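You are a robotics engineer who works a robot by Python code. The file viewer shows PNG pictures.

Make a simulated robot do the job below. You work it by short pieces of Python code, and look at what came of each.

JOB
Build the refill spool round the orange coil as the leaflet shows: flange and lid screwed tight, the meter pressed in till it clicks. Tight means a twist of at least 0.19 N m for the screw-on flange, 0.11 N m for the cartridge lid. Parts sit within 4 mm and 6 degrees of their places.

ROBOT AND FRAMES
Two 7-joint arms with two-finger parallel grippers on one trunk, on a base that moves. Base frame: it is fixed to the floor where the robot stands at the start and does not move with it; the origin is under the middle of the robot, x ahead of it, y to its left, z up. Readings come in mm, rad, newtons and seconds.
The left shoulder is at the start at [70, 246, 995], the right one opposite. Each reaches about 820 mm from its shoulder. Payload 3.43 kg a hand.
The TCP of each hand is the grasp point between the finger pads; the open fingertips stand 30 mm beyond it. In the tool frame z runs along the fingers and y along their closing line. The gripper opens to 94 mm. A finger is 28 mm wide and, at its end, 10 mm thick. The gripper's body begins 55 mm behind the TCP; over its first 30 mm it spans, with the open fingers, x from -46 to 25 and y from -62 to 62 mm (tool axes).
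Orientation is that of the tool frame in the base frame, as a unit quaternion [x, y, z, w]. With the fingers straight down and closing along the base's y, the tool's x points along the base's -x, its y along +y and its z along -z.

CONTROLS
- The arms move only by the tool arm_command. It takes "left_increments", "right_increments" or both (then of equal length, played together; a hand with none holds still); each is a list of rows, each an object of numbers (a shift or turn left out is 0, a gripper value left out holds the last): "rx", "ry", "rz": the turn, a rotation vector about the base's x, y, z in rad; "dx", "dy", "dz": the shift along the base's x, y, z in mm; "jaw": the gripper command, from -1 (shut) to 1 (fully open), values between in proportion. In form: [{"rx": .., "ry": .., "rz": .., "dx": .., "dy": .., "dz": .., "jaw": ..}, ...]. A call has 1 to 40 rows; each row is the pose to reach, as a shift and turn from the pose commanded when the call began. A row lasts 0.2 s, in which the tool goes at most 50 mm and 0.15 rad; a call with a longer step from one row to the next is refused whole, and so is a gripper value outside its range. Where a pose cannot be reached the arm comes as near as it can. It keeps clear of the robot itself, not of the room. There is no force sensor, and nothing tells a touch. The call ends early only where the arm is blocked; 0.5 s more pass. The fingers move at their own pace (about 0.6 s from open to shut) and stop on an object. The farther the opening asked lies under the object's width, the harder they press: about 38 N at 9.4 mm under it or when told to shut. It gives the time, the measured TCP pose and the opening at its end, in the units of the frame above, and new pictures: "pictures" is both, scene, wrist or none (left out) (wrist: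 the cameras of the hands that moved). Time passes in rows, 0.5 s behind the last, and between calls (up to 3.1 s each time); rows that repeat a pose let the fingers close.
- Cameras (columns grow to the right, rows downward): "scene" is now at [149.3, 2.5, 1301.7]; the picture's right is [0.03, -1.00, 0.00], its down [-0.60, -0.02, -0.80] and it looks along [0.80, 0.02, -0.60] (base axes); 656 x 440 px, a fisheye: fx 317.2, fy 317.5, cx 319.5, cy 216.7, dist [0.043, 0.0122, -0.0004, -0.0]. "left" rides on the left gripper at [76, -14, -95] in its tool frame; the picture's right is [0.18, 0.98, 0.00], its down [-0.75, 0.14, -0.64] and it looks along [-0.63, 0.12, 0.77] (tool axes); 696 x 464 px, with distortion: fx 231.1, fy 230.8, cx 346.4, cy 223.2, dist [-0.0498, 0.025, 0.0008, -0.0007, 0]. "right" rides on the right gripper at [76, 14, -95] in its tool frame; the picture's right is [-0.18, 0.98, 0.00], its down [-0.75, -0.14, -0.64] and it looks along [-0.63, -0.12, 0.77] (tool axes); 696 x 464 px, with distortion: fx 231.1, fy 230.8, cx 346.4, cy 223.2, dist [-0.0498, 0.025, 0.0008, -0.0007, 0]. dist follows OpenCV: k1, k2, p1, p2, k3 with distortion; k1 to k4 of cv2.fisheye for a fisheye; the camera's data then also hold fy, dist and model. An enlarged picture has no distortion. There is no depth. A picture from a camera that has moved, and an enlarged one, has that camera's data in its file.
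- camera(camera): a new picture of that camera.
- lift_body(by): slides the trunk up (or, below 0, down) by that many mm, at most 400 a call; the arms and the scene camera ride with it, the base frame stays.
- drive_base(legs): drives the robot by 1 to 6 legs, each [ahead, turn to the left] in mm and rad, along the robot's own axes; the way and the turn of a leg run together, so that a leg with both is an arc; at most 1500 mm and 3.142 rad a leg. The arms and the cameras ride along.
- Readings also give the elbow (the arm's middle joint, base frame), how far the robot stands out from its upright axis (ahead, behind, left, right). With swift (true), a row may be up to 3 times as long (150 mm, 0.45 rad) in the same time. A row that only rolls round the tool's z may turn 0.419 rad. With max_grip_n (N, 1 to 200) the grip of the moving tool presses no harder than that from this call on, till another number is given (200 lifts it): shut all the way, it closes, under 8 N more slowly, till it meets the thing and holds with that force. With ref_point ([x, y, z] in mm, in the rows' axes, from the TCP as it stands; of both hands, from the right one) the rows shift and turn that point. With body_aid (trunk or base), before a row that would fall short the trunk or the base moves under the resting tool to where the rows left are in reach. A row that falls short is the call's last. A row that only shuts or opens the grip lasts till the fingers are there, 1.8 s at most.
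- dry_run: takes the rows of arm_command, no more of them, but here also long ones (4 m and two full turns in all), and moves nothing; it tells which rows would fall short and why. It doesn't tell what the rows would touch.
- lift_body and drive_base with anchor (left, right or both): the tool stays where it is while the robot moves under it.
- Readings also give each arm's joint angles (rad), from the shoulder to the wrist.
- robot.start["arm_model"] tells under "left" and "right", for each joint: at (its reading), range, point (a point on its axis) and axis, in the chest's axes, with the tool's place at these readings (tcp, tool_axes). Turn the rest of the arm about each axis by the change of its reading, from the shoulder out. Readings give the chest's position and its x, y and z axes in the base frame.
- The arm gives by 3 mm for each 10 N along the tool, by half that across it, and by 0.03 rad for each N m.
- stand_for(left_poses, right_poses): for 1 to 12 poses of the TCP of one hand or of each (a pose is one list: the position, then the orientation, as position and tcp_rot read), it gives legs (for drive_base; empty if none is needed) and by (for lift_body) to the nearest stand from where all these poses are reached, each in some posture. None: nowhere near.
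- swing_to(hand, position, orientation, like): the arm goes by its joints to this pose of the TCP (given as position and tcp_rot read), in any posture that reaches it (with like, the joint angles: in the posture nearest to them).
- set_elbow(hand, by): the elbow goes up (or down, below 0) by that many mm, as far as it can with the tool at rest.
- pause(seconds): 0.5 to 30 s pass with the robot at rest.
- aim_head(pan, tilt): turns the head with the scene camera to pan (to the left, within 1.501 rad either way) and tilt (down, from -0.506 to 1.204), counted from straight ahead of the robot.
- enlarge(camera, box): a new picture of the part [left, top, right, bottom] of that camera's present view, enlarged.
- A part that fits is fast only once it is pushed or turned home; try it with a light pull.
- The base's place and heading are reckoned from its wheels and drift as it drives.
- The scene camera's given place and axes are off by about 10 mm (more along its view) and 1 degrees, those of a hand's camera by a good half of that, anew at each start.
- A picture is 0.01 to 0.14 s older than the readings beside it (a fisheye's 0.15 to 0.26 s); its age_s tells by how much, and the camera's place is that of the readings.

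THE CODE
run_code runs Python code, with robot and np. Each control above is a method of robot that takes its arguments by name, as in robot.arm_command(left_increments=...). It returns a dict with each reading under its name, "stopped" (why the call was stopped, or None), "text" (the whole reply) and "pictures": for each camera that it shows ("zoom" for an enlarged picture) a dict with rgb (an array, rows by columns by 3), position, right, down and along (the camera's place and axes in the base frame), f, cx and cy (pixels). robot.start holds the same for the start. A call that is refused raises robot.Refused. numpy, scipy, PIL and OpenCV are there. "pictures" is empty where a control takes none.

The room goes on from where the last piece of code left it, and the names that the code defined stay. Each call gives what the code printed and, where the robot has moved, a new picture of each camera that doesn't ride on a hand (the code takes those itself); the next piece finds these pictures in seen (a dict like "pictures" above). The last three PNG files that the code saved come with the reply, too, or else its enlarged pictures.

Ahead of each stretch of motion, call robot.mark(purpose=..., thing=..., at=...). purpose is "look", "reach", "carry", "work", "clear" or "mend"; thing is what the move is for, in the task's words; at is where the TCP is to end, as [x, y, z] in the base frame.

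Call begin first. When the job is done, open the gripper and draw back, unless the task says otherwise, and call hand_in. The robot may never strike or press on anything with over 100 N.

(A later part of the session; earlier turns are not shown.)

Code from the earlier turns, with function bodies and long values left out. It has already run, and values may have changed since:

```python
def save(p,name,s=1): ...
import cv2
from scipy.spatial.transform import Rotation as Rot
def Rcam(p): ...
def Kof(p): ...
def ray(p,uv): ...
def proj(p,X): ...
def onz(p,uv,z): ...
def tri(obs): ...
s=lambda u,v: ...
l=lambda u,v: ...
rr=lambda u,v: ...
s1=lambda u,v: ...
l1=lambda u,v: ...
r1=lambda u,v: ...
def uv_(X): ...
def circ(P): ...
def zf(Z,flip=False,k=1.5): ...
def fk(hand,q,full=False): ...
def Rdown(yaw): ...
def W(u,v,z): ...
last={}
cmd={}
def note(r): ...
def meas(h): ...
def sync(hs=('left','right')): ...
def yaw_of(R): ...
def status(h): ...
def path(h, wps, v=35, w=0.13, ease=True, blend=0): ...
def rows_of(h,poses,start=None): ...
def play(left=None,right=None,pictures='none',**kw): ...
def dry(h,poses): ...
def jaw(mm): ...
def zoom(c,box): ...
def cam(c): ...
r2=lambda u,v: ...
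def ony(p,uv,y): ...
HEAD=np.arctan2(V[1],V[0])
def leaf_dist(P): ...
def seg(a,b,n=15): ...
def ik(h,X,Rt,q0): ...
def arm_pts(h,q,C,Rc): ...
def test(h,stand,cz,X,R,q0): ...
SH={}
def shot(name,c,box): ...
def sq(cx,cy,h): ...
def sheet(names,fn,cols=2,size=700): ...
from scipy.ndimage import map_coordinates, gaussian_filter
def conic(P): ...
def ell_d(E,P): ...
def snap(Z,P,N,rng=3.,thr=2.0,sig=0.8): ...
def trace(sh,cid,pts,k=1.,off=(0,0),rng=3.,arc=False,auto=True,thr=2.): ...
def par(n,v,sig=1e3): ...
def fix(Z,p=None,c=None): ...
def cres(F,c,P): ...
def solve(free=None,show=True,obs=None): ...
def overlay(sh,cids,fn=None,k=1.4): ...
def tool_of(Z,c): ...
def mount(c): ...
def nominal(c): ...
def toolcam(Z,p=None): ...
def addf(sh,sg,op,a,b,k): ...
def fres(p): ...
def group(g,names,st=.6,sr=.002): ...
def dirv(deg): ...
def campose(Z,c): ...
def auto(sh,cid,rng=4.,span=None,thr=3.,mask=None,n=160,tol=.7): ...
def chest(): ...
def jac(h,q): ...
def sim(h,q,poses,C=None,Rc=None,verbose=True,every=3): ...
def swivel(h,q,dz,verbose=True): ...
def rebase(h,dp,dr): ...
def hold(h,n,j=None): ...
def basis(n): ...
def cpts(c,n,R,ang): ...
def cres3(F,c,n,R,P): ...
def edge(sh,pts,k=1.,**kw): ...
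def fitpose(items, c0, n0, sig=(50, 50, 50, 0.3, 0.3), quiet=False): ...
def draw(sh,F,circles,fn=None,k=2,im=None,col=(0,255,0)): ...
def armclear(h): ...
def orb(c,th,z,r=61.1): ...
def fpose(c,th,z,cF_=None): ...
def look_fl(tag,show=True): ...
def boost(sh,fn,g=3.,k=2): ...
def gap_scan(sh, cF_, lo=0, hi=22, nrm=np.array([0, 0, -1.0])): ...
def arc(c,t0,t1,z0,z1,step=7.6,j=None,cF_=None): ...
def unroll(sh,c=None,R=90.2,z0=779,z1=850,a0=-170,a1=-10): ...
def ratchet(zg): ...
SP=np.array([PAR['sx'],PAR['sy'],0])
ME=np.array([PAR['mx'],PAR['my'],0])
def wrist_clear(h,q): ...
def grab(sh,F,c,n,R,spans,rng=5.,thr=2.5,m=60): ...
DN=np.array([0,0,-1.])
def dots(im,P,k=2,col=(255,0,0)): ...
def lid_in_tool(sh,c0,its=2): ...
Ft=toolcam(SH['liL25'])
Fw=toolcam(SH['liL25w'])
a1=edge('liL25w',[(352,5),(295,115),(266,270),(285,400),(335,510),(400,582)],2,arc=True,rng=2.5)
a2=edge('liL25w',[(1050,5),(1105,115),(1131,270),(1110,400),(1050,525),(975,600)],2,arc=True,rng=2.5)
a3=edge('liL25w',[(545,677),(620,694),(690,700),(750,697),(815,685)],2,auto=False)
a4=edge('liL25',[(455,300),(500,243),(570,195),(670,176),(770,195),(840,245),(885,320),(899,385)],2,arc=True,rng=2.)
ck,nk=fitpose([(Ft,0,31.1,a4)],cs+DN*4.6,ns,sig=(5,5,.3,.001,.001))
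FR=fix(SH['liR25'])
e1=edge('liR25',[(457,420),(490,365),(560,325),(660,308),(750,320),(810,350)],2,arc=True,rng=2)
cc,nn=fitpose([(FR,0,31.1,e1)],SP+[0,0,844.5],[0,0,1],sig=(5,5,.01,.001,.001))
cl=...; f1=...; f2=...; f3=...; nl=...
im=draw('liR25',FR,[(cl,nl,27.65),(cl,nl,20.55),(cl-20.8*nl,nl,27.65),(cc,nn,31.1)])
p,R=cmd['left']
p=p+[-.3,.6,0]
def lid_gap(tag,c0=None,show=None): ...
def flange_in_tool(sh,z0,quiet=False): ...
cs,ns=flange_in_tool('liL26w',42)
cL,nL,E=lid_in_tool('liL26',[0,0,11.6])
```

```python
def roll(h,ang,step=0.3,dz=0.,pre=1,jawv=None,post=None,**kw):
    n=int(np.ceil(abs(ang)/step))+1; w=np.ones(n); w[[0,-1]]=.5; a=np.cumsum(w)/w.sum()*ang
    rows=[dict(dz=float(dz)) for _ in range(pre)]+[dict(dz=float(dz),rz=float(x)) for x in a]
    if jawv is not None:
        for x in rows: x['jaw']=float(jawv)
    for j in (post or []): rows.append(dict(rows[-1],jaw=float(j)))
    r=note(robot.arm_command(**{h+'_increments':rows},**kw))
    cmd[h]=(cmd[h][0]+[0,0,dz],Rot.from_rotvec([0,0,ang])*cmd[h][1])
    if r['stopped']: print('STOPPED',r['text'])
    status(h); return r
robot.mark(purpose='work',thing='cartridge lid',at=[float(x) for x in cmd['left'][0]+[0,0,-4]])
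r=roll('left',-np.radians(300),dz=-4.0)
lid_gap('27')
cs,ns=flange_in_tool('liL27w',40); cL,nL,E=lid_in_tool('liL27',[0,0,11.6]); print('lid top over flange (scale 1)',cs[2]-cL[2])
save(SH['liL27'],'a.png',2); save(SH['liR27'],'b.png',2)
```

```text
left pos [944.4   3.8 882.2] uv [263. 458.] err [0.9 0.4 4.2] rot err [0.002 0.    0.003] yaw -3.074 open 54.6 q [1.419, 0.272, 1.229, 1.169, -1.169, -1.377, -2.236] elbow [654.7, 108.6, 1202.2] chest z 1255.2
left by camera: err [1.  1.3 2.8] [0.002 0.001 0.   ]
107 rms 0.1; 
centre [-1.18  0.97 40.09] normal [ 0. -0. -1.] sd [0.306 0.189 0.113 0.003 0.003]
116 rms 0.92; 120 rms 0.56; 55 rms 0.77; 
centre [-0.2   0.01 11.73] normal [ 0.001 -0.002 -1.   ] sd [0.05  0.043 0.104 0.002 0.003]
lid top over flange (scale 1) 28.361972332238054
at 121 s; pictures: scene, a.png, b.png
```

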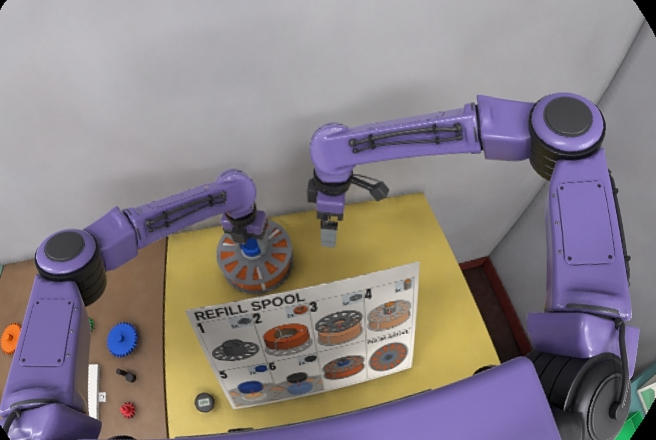

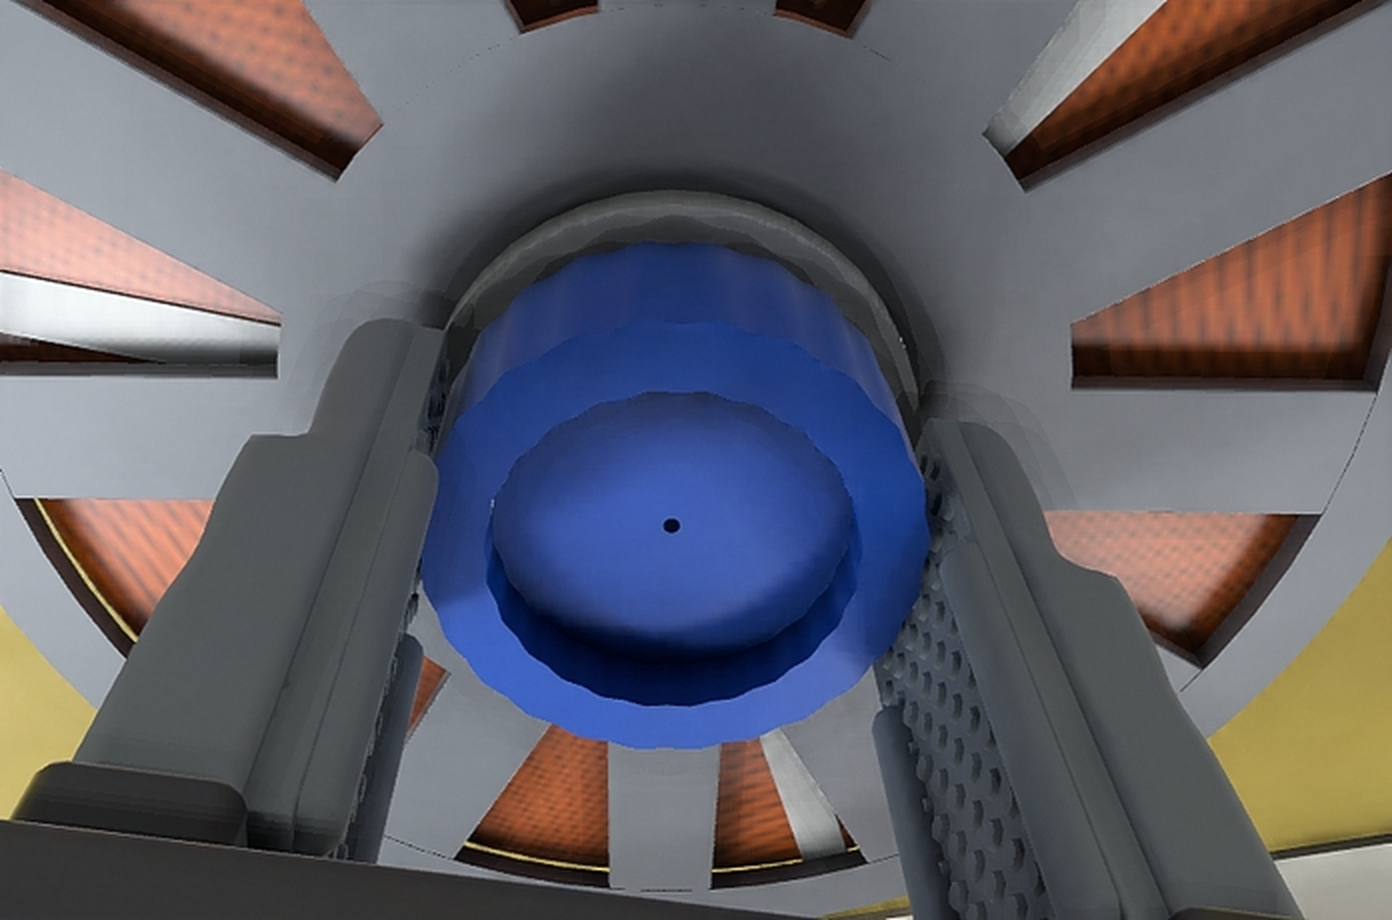

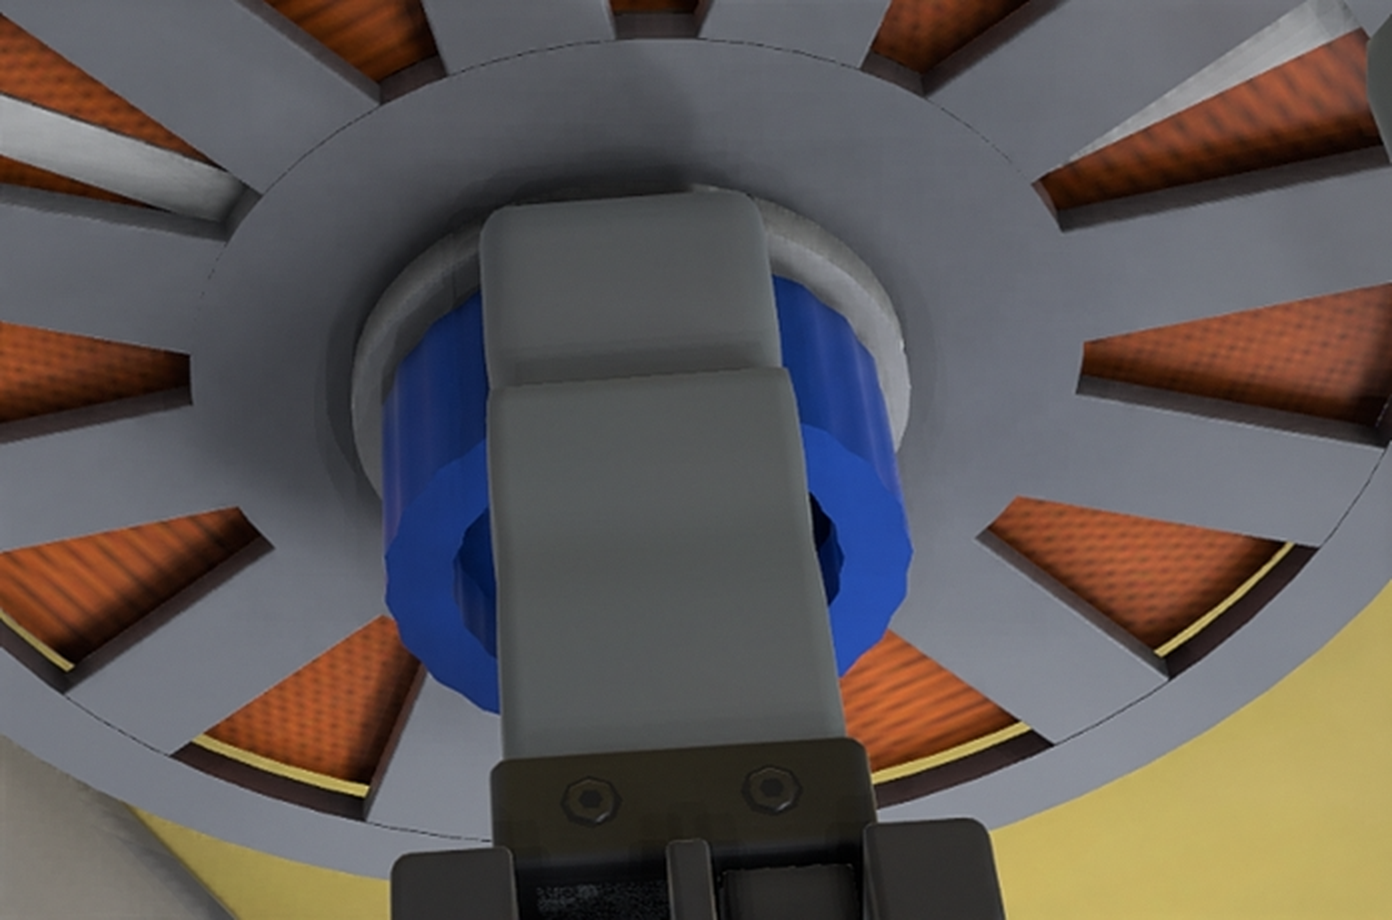

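```python
print('clear',armclear('left'))
robot.mark(purpose='reach',thing='cartridge lid',at=[float(x) for x in cmd['left'][0]+[0,0,2.5]])
r=roll('left',np.radians(295),step=.39,dz=2.5,pre=2,jawv=jaw(66),post=[-1])
if not r['stopped'] and 52<last['left_opening']<58:
    robot.mark(purpose='work',thing='cartridge lid',at=[float(x) for x in cmd['left'][0]+[0,0,-6]])
    r=roll('left',-np.radians(228),dz=-6.0)
lid_gap('28')
cs,ns=flange_in_tool('liL28w',37.5); cL,nL,E=lid_in_tool('liL28',[0,0,11.]); print('lid top over flange (scale 1)',cs[2]-cL[2])
save(SH['liL28'],'a.png',2); save(SH['liR28'],'b.png',2)
```

```text
clear 149.0
left pos [944.    4.3 879.3] uv [263. 458.] err [ 0.5  0.9 -1.2] rot err [0.001 0.002 0.003] yaw 2.076 open 54.5 q [1.813, -0.096, 0.421, 1.173, -0.356, -0.873, 2.484] elbow [698.2, 32.2, 1297.6] chest z 1256.3
left pos [944.2   2.  878.2] uv [265. 457.] err [ 0.7 -1.4  3.7] rot err [-0.003 -0.002  0.001] yaw -1.906 open 54.4 q [1.492, 0.237, 1.094, 1.162, -1.075, -1.279, -1.114] elbow [661.5, 104.8, 1222.4] chest z 1256.8
left by camera: err [0.6 1.8 3.3] [-0.002  0.002  0.   ]
106 rms 0.1; 
centre [ 0.05 -0.55 37.21] normal [-0.  0. -1.] sd [0.305 0.192 0.108 0.003 0.003]
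119 rms 0.89; 120 rms 0.6; 58 rms 1.19; 
centre [ 0.22  0.01 10.34] normal [-0.007 -0.002 -1.   ] sd [0.049 0.043 0.103 0.002 0.003]
lid top over flange (scale 1) 26.87014297030126
at 129 s; pictures: scene, a.png, b.png
```

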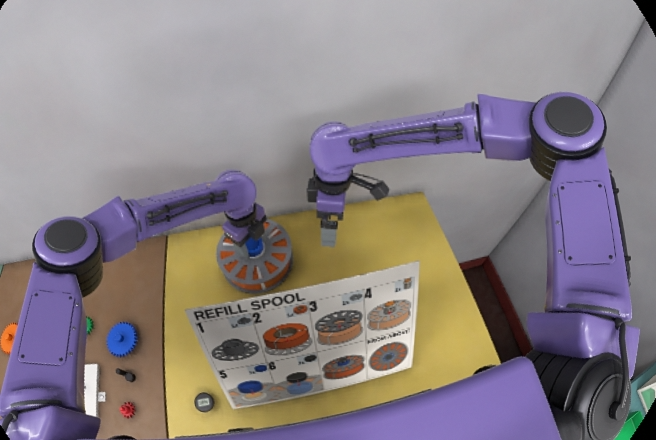

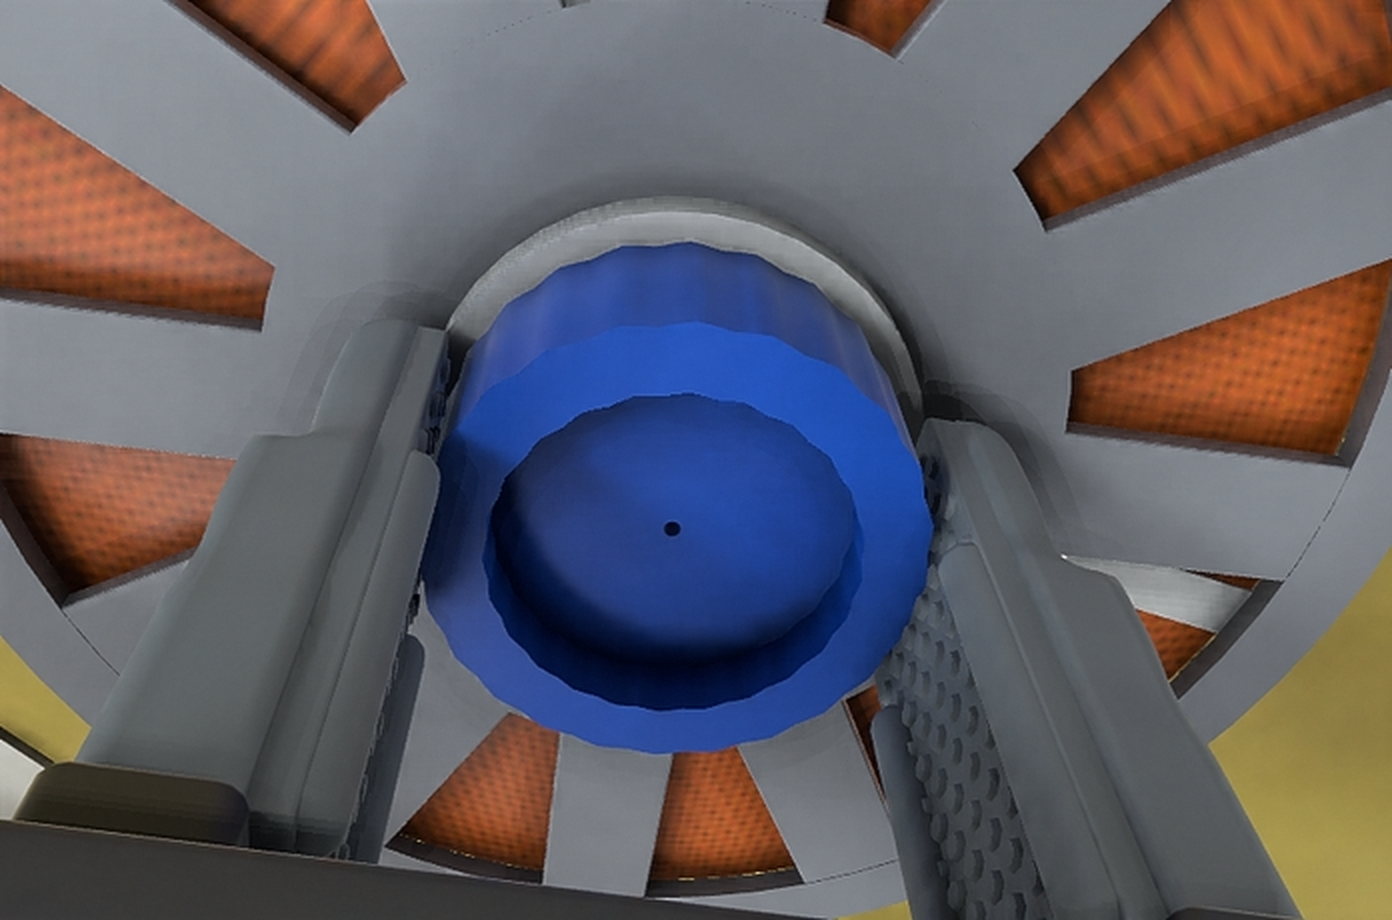

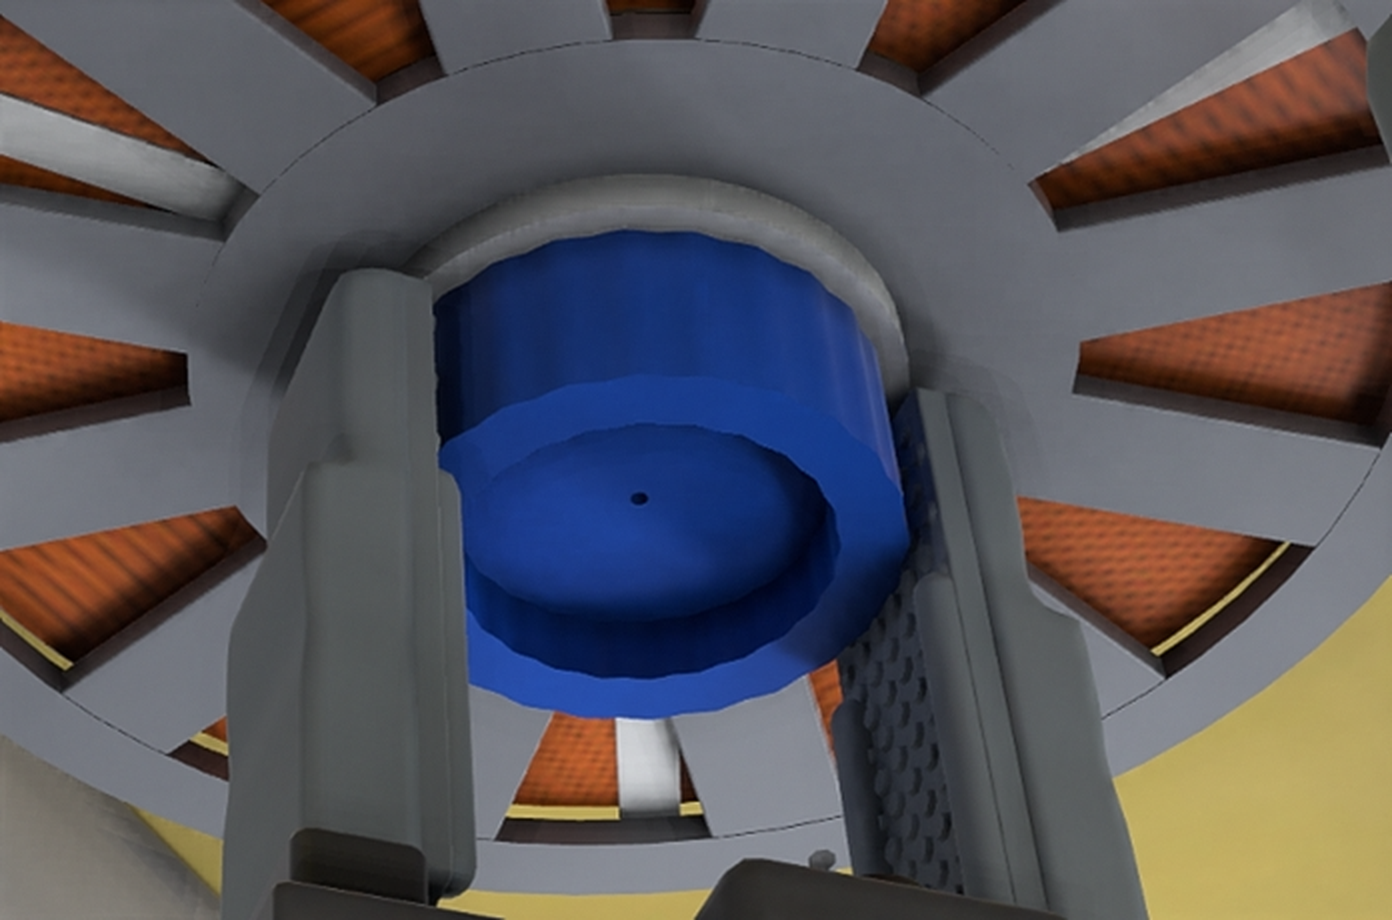

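```python
def polar(sh,c,n=DN,F=None,r0=52,r1=84,gray=False):
    F=F or toolcam(SH[sh]); A=np.radians(np.arange(-180,180,.1)); 
    uv=np.array([proj(F,cpts(c,n,r_,A)) for r_ in np.arange(r0,r1,.5)]).astype(np.float32)
    return cv2.remap(SH[sh]['rgb'],uv[...,0],uv[...,1],cv2.INTER_LINEAR)
def orange(im): im=im.astype(float)+1; return np.clip((im[...,0]-im[...,2])/(im[...,0]+im[...,2])/.25,0,1)
def yaw_shift(P0,P1,span=(-75,75)):
    a,b=orange(P0),orange(P1); i0,i1=[int((s_+180)*10) for s_ in span]; ks=np.arange(-150,151)
    e=np.array([np.abs(a[:,i0:i1]-np.roll(b,-k,1)[:,i0:i1]).mean() for k in ks]); i=e.argmin()
    x=np.polyfit(ks[max(i-3,0):i+4],e[max(i-3,0):i+4],2); return np.radians(-x[1]/2/x[0]/10),e[i].round(3)
P28=polar('liL28w',cs)
robot.mark(purpose='work',thing='cartridge lid',at=[float(x) for x in cmd['left'][0]+[0,0,-7]])
r=roll('left',-np.radians(30),step=.07,dz=-7.0,pre=2,max_grip_n=200)
lid_gap('29')
cs,ns=flange_in_tool('liL29w',37); cL,nL,E=lid_in_tool('liL29',[0,0,10.3]); print('lid top over flange (scale 1)',cs[2]-cL[2])
P29=polar('liL29w',cs); print('spoke shift',yaw_shift(P28,P29))
save(SH['liL29'],'a.png',2); save(SH['liR29'],'b.png',2); save(np.vstack([P28,P29])[:,900:2700],'c.png')
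```

```text
left pos [946.1   1.7 877.7] uv [266. 458.] err [ 2.6 -1.7 10.2] rot err [ 0.002 -0.006  0.01 ] yaw -2.42 open 54.3 q [1.461, 0.246, 1.147, 1.157, -1.117, -1.312, -1.611] elbow [660.6, 102.9, 1209.4] chest z 1255.0
left by camera: err [0.4 0.1 9.6] [ 0.002 -0.003  0.01 ]
106 rms 0.1; 
centre [-0.68 -1.22 36.99] normal [ 0.  0. -1.] sd [0.306 0.192 0.107 0.003 0.003]
119 rms 0.83; 120 rms 0.58; 58 rms 1.3; 
centre [ 0.29  0.02 10.31] normal [-0.     0.002 -1.   ] sd [0.049 0.043 0.102 0.002 0.003]
lid top over flange (scale 1) 26.680672361090537
spoke shift (np.float64(-0.010773317413551574), np.float64(0.129))
at 132 s; pictures: scene, a.png, b.png, c.png
```

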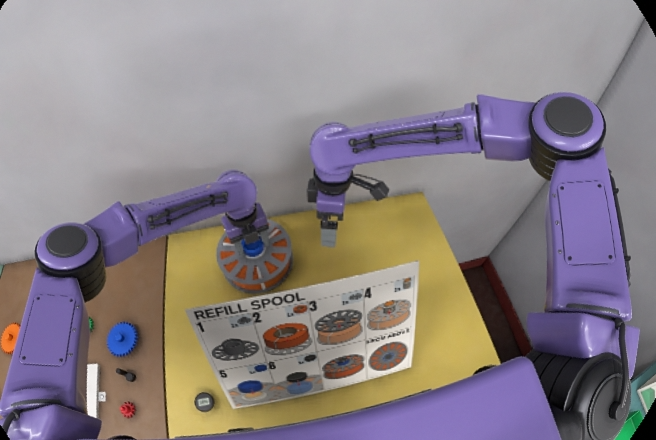

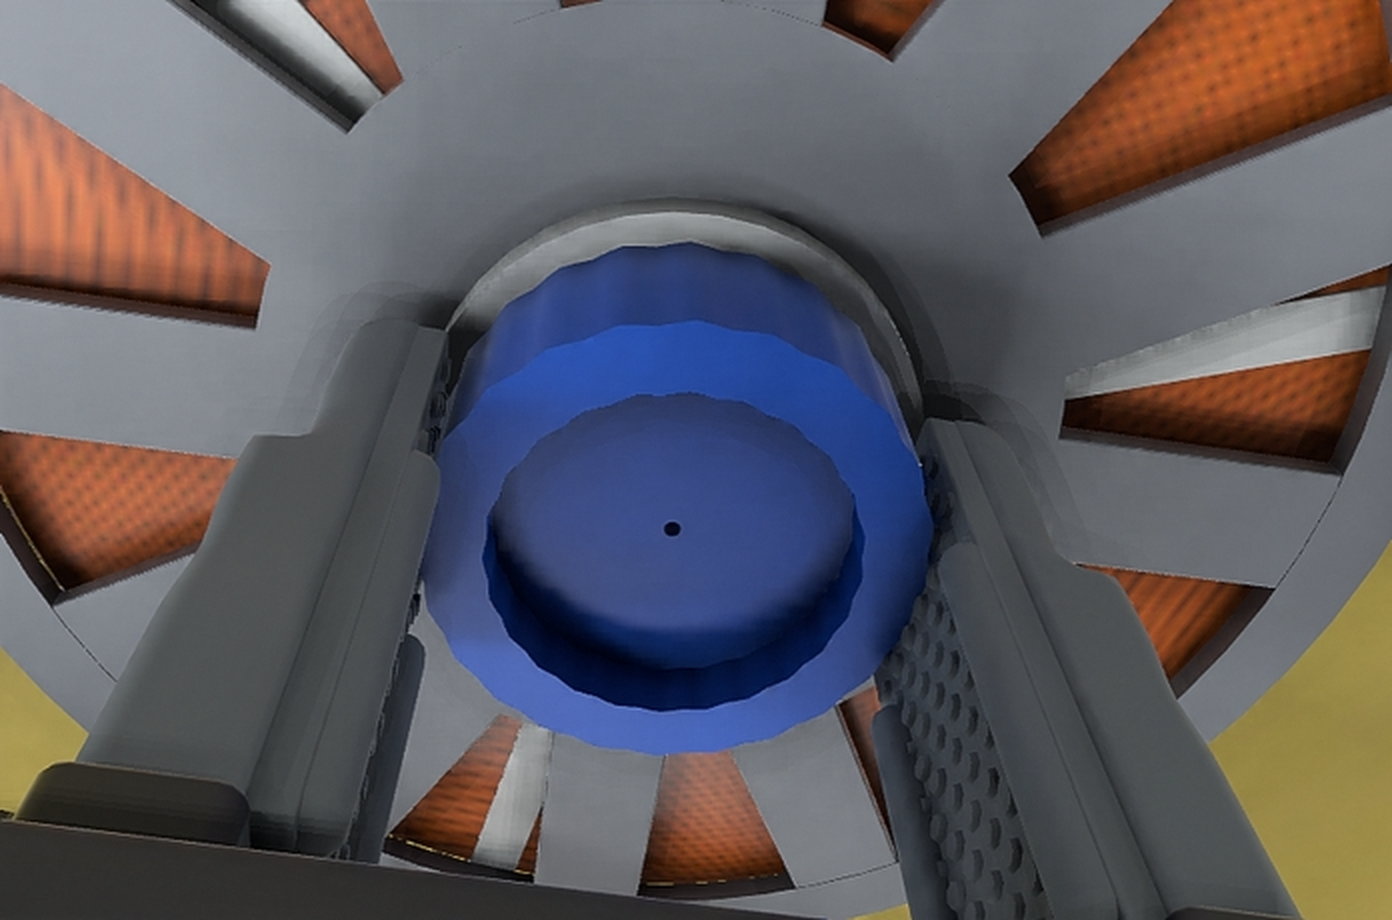

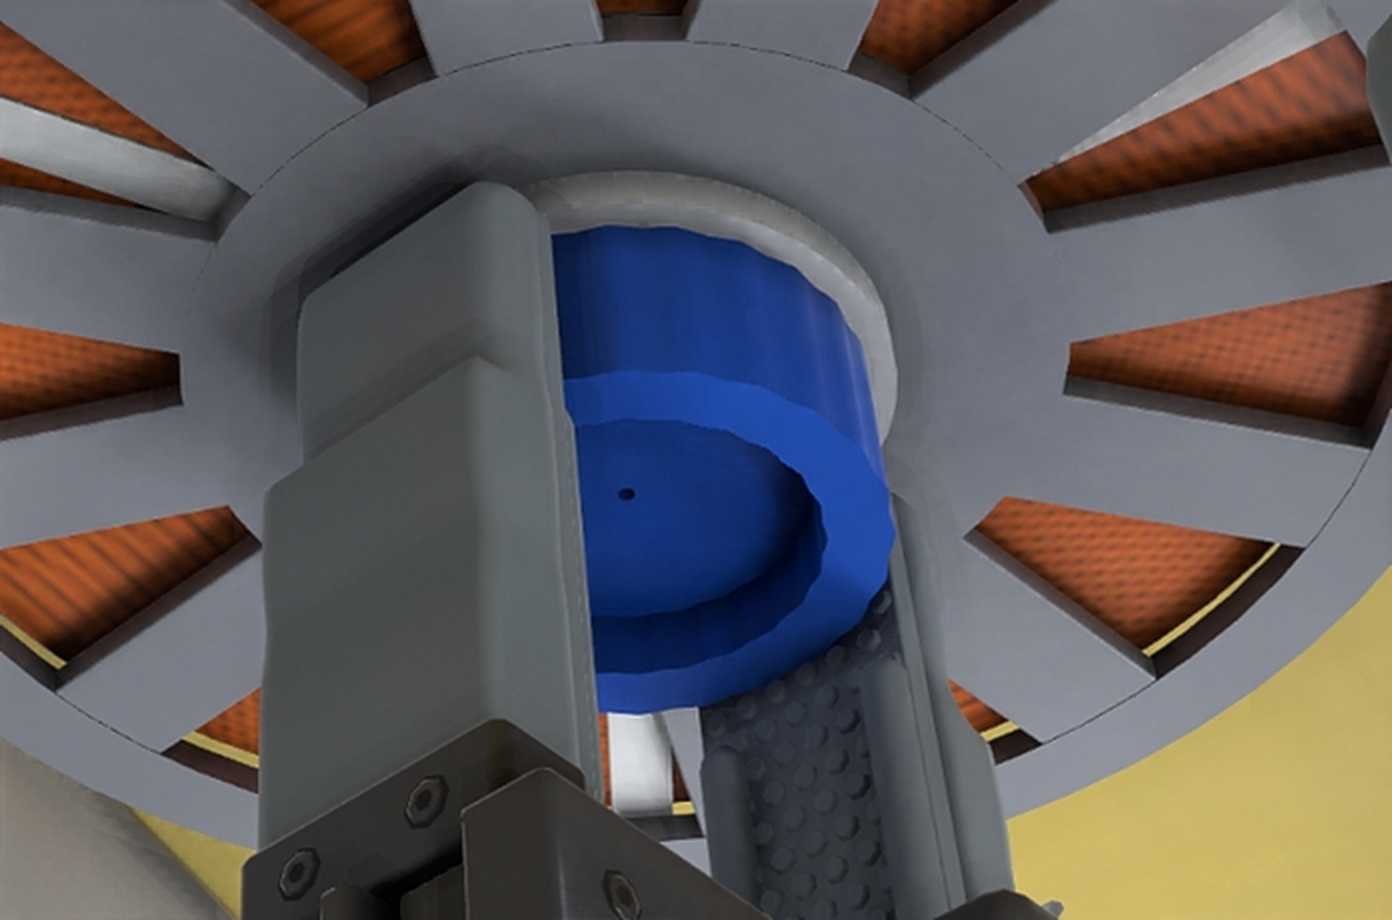

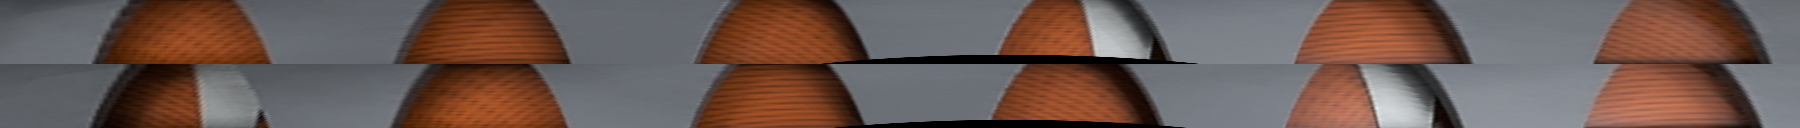

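```python
r=roll('left',-np.radians(30),step=.09,dz=0.0,pre=0)
lid_gap('30')
cs,ns=flange_in_tool('liL30w',37); cL,nL,E=lid_in_tool('liL30',[0,0,10.3]); print('lid top over flange (scale 1)',cs[2]-cL[2])
P30=polar('liL30w',cs); print('spoke shift',yaw_shift(P28,P30))
def collar_vs_lid(sh):
    F=toolcam(SH[sh]); c,n,_=lid_in_tool(sh,[0,0,10.4],its=2)
    g=gaussian_filter(SH[sh]['rgb'].astype(float).mean(2),.7); ang=np.radians(np.linspace(-25,25,60)); o=[]
    for d in np.arange(19,29,.05):
        cc=c+[0,0,d]; A=proj(F,cpts(cc,DN,31.1,ang)); B=proj(F,cpts(cc+[0,0,.6],DN,31.1,ang)); o.append((d+.3,(map_coordinates(g,A.T[::-1],order=1)-map_coordinates(g,B.T[::-1],order=1)).mean()))
    o=np.array(o); return o[o[:,1].argmax(),0].round(2)
print([collar_vs_lid(s_) for s_ in ('liL26','liL27','liL28','liL29','liL30')])
save(SH['liL30'],'a.png',2); save(SH['liR30'],'b.png',2)
```

```text
left pos [946.1   1.9 877.6] uv [266. 459.] err [ 2.6 -1.5 10.1] rot err [-0.002 -0.004  0.013] yaw -2.941 open 54.3 q [1.428, 0.26, 1.199, 1.155, -1.157, -1.344, -2.121] elbow [659.5, 109.2, 1201.3] chest z 1256.0
left by camera: err [-0.4  0.2  9.8] [-0.    -0.004  0.013]
106 rms 0.18; 
centre [-1.6 -0.9 36.9] normal [ 0. -0. -1.] sd [0.307 0.191 0.108 0.003 0.003]
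118 rms 1.02; 120 rms 0.68; 58 rms 1.77; 
centre [ 0.48 -0.07  9.98] normal [-0.002  0.006 -1.   ] sd [0.049 0.043 0.102 0.002 0.003]
lid top over flange (scale 1) 26.92328225435199
spoke shift (np.float64(-0.01158187682907429), np.float64(0.107))
118 rms 0.95; 120 rms 0.52; 60 rms 0.73; 
centre [-0.12 -0.01 11.59] normal [-0.002 -0.    -1.   ] sd [0.05  0.043 0.104 0.002 0.003]
116 rms 0.9; 120 rms 0.56; 60 rms 0.8; 
centre [-0.18  0.   11.69] normal [-0.    -0.002 -1.   ] sd [0.05  0.043 0.104 0.002 0.003]
119 rms 0.89; 120 rms 0.6; 58 rms 1.19; 
centre [ 0.22  0.01 10.34] normal [-0.007 -0.002 -1.   ] sd [0.049 0.043 0.103 0.002 0.003]
119 rms 0.83; 120 rms 0.58; 58 rms 1.31; 
centre [ 0.29  0.02 10.31] normal [-0.     0.002 -1.   ] sd [0.049 0.043 0.102 0.002 0.003]
118 rms 1.02; 120 rms 0.68; 58 rms 1.77; 
centre [ 0.48 -0.08  9.98] normal [-0.002  0.006 -1.   ] sd [0.049 0.043 0.102 0.002 0.003]
[np.float64(24.7), np.float64(27.25), np.float64(20.3), np.float64(19.95), np.float64(24.2)]
at 134 s; pictures: scene, a.png, b.png
```

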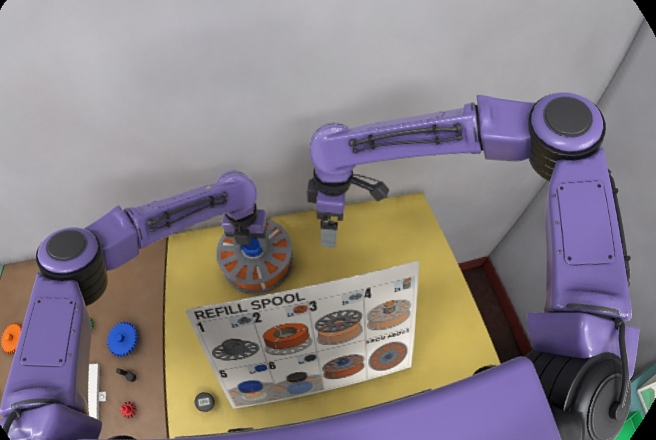

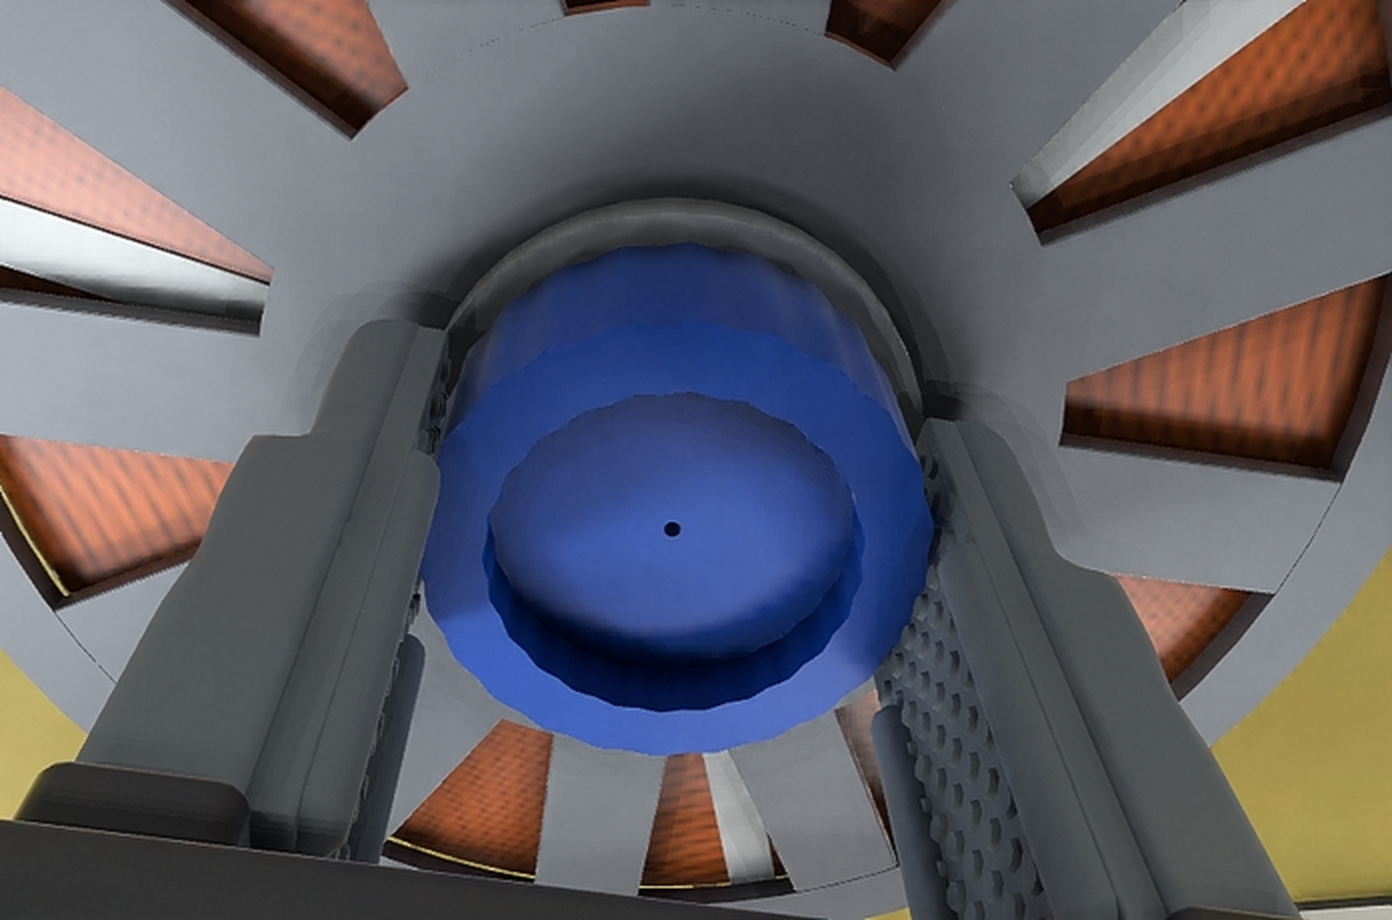

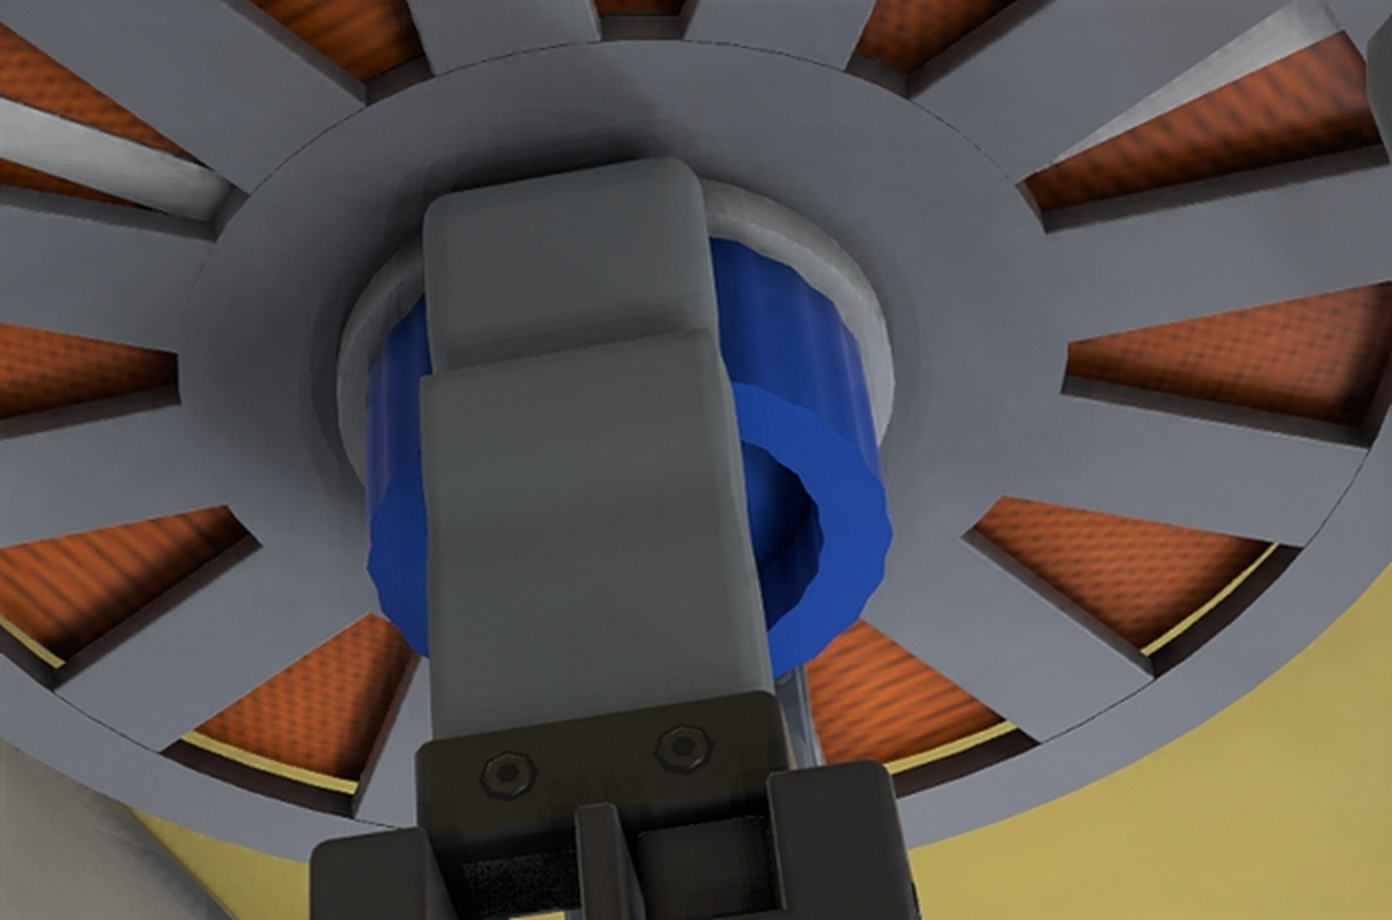

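```python
p,R=cmd['left']; p1=p+[.8,-.3,10]; R1=Rot.from_rotvec([0,0,.012])*R
k_=cmd['left']; cmd['left']=(p1,R1)
Y=lambda d:Rdown(HEAD+np.radians(d))
pre=[(p1,R1,None),(p1,R1,jaw(68)),(p1,R1,jaw(68))]
ps=path('left',[(p1+[0,0,30],Y(-188),jaw(68)),(W(150,405,905),Y(-135)),(W(72,335,885),Y(-95)),(W(70,240,858),Y(-90)),(W(76,150,845),None),(ME+[0,0,835],None,jaw(62))],v=36,w=.145,blend=.8); cmd['left']=k_
q=np.array(last['left_joint angles'])
for i,x in enumerate(ps+[(ME+[0,0,816],Y(-90),None)]):
    q=sim('left',q,[x],verbose=False)
    if i%2==0 or i>len(ps)-4: print(uv_(x[0]),x[0][2].round(),q.round(2),wrist_clear('left',q))
dry('left',pre+ps+[(ME+[0,0,816],Y(-90),None)])
```

```text
[264. 457.] 889.0 [ 1.45  0.27  1.2   1.17 -1.13 -1.37 -2.07] (np.float64(166.0), np.float64(181.0))
[244. 448.] 907.0 [ 1.52  0.35  1.16  1.3  -1.11 -1.36 -1.8 ] (np.float64(161.0), np.float64(172.0))
[209. 432.] 906.0 [ 1.57  0.47  1.1   1.44 -1.14 -1.31 -1.52] (np.float64(146.0), np.float64(153.0))
[173. 416.] 906.0 [ 1.62  0.58  1.04  1.55 -1.16 -1.26 -1.26] (np.float64(132.0), np.float64(133.0))
[139. 395.] 902.0 [ 1.66  0.69  0.98  1.66 -1.21 -1.21 -0.99] (np.float64(112.0), np.float64(110.0))
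[107. 366.] 894.0 [ 1.7   0.81  0.9   1.78 -1.28 -1.16 -0.71] (np.float64(90.0), np.float64(93.0))
[ 77. 335.] 885.0 [ 1.74  0.93  0.83  1.89 -1.37 -1.13 -0.42] (np.float64(76.0), np.float64(84.0))
[ 71. 272.] 867.0 [ 1.74  1.05  0.74  2.08 -1.57 -1.1  -0.22] (np.float64(48.0), np.float64(66.0))
[ 72. 203.] 853.0 [ 1.7   1.16  0.65  2.26 -1.81 -1.11 -0.03] (np.float64(47.0), np.float64(41.0))
[ 84. 134.] 842.0 [ 1.61  1.22  0.58  2.41 -2.06 -1.15  0.17] (np.float64(47.0), np.float64(32.0))
[ 94. 113.] 837.0 [ 1.55  1.2   0.57  2.44 -2.15 -1.17  0.27] (np.float64(59.0), np.float64(21.0))
[ 99. 102.] 835.0 [ 1.52  1.18  0.57  2.45 -2.19 -1.18  0.32] (np.float64(67.0), np.float64(20.0))
[ 99. 102.] 816.0 [ 1.46  1.12  0.58  2.39 -2.23 -1.13  0.35] (np.float64(59.0), np.float64(16.0))
every row is in reach
at 134 s; pictures: scene
```

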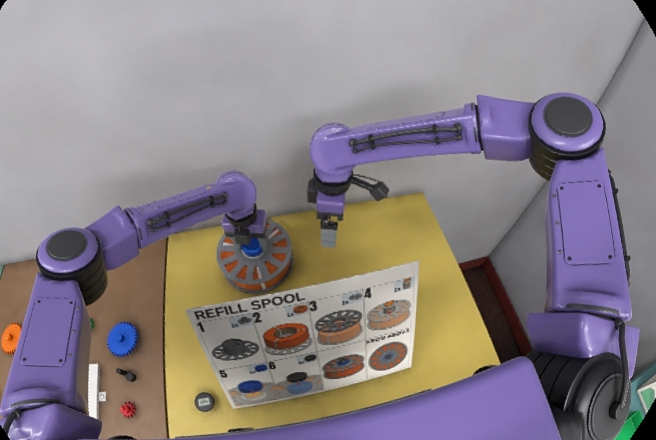

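```python
robot.mark(purpose='clear',thing='cartridge lid',at=[float(x) for x in p1+[0,0,30]])
r=play(left=pre)
robot.mark(purpose='reach',thing='meter',at=[float(x) for x in ME+[0,0,816]])
r=play(left=ps); print(wrist_clear('left',np.array(last['left_joint angles'])))
Z=shot('meL31','left',[270,100,440,280]); campose(Z,'left'); overlay('meL31',['m_top','m_glass'],'a.png',2)
shot('liR31','right',[335,225,410,290]); shot('liS31','scene',sq(254,247,22)); save(SH['liR31'],'b.png',2); save(SH['liS31'],'c.png',1.4)
```

```text
left pos [945.6   1.7 877.6] uv [266. 458.] err [ 1.3 -1.4  0.1] rot err [ 0.005  0.007 -0.001] yaw -2.943 open 68.4 q [1.435, 0.257, 1.19, 1.161, -1.148, -1.354, -2.11] elbow [658.3, 106.6, 1205.0] chest z 1256.1
left pos [552.6  -9.9 834.6] uv [ 99. 102.] err [-0.5 -0.5 -0.4] rot err [-0.007 -0.    -0.002] yaw -1.106 open 62.0 q [1.506, 1.189, 0.579, 2.464, -2.189, -1.19, 0.326] elbow [417.3, 226.5, 1219.3] chest z 1254.3
(np.float64(67.0), np.float64(19.0))
left by camera: err [-0.5  0.6 -0.1] [-0.005  0.003  0.002]
at 139 s; pictures: scene, a.png, b.png, c.png
```

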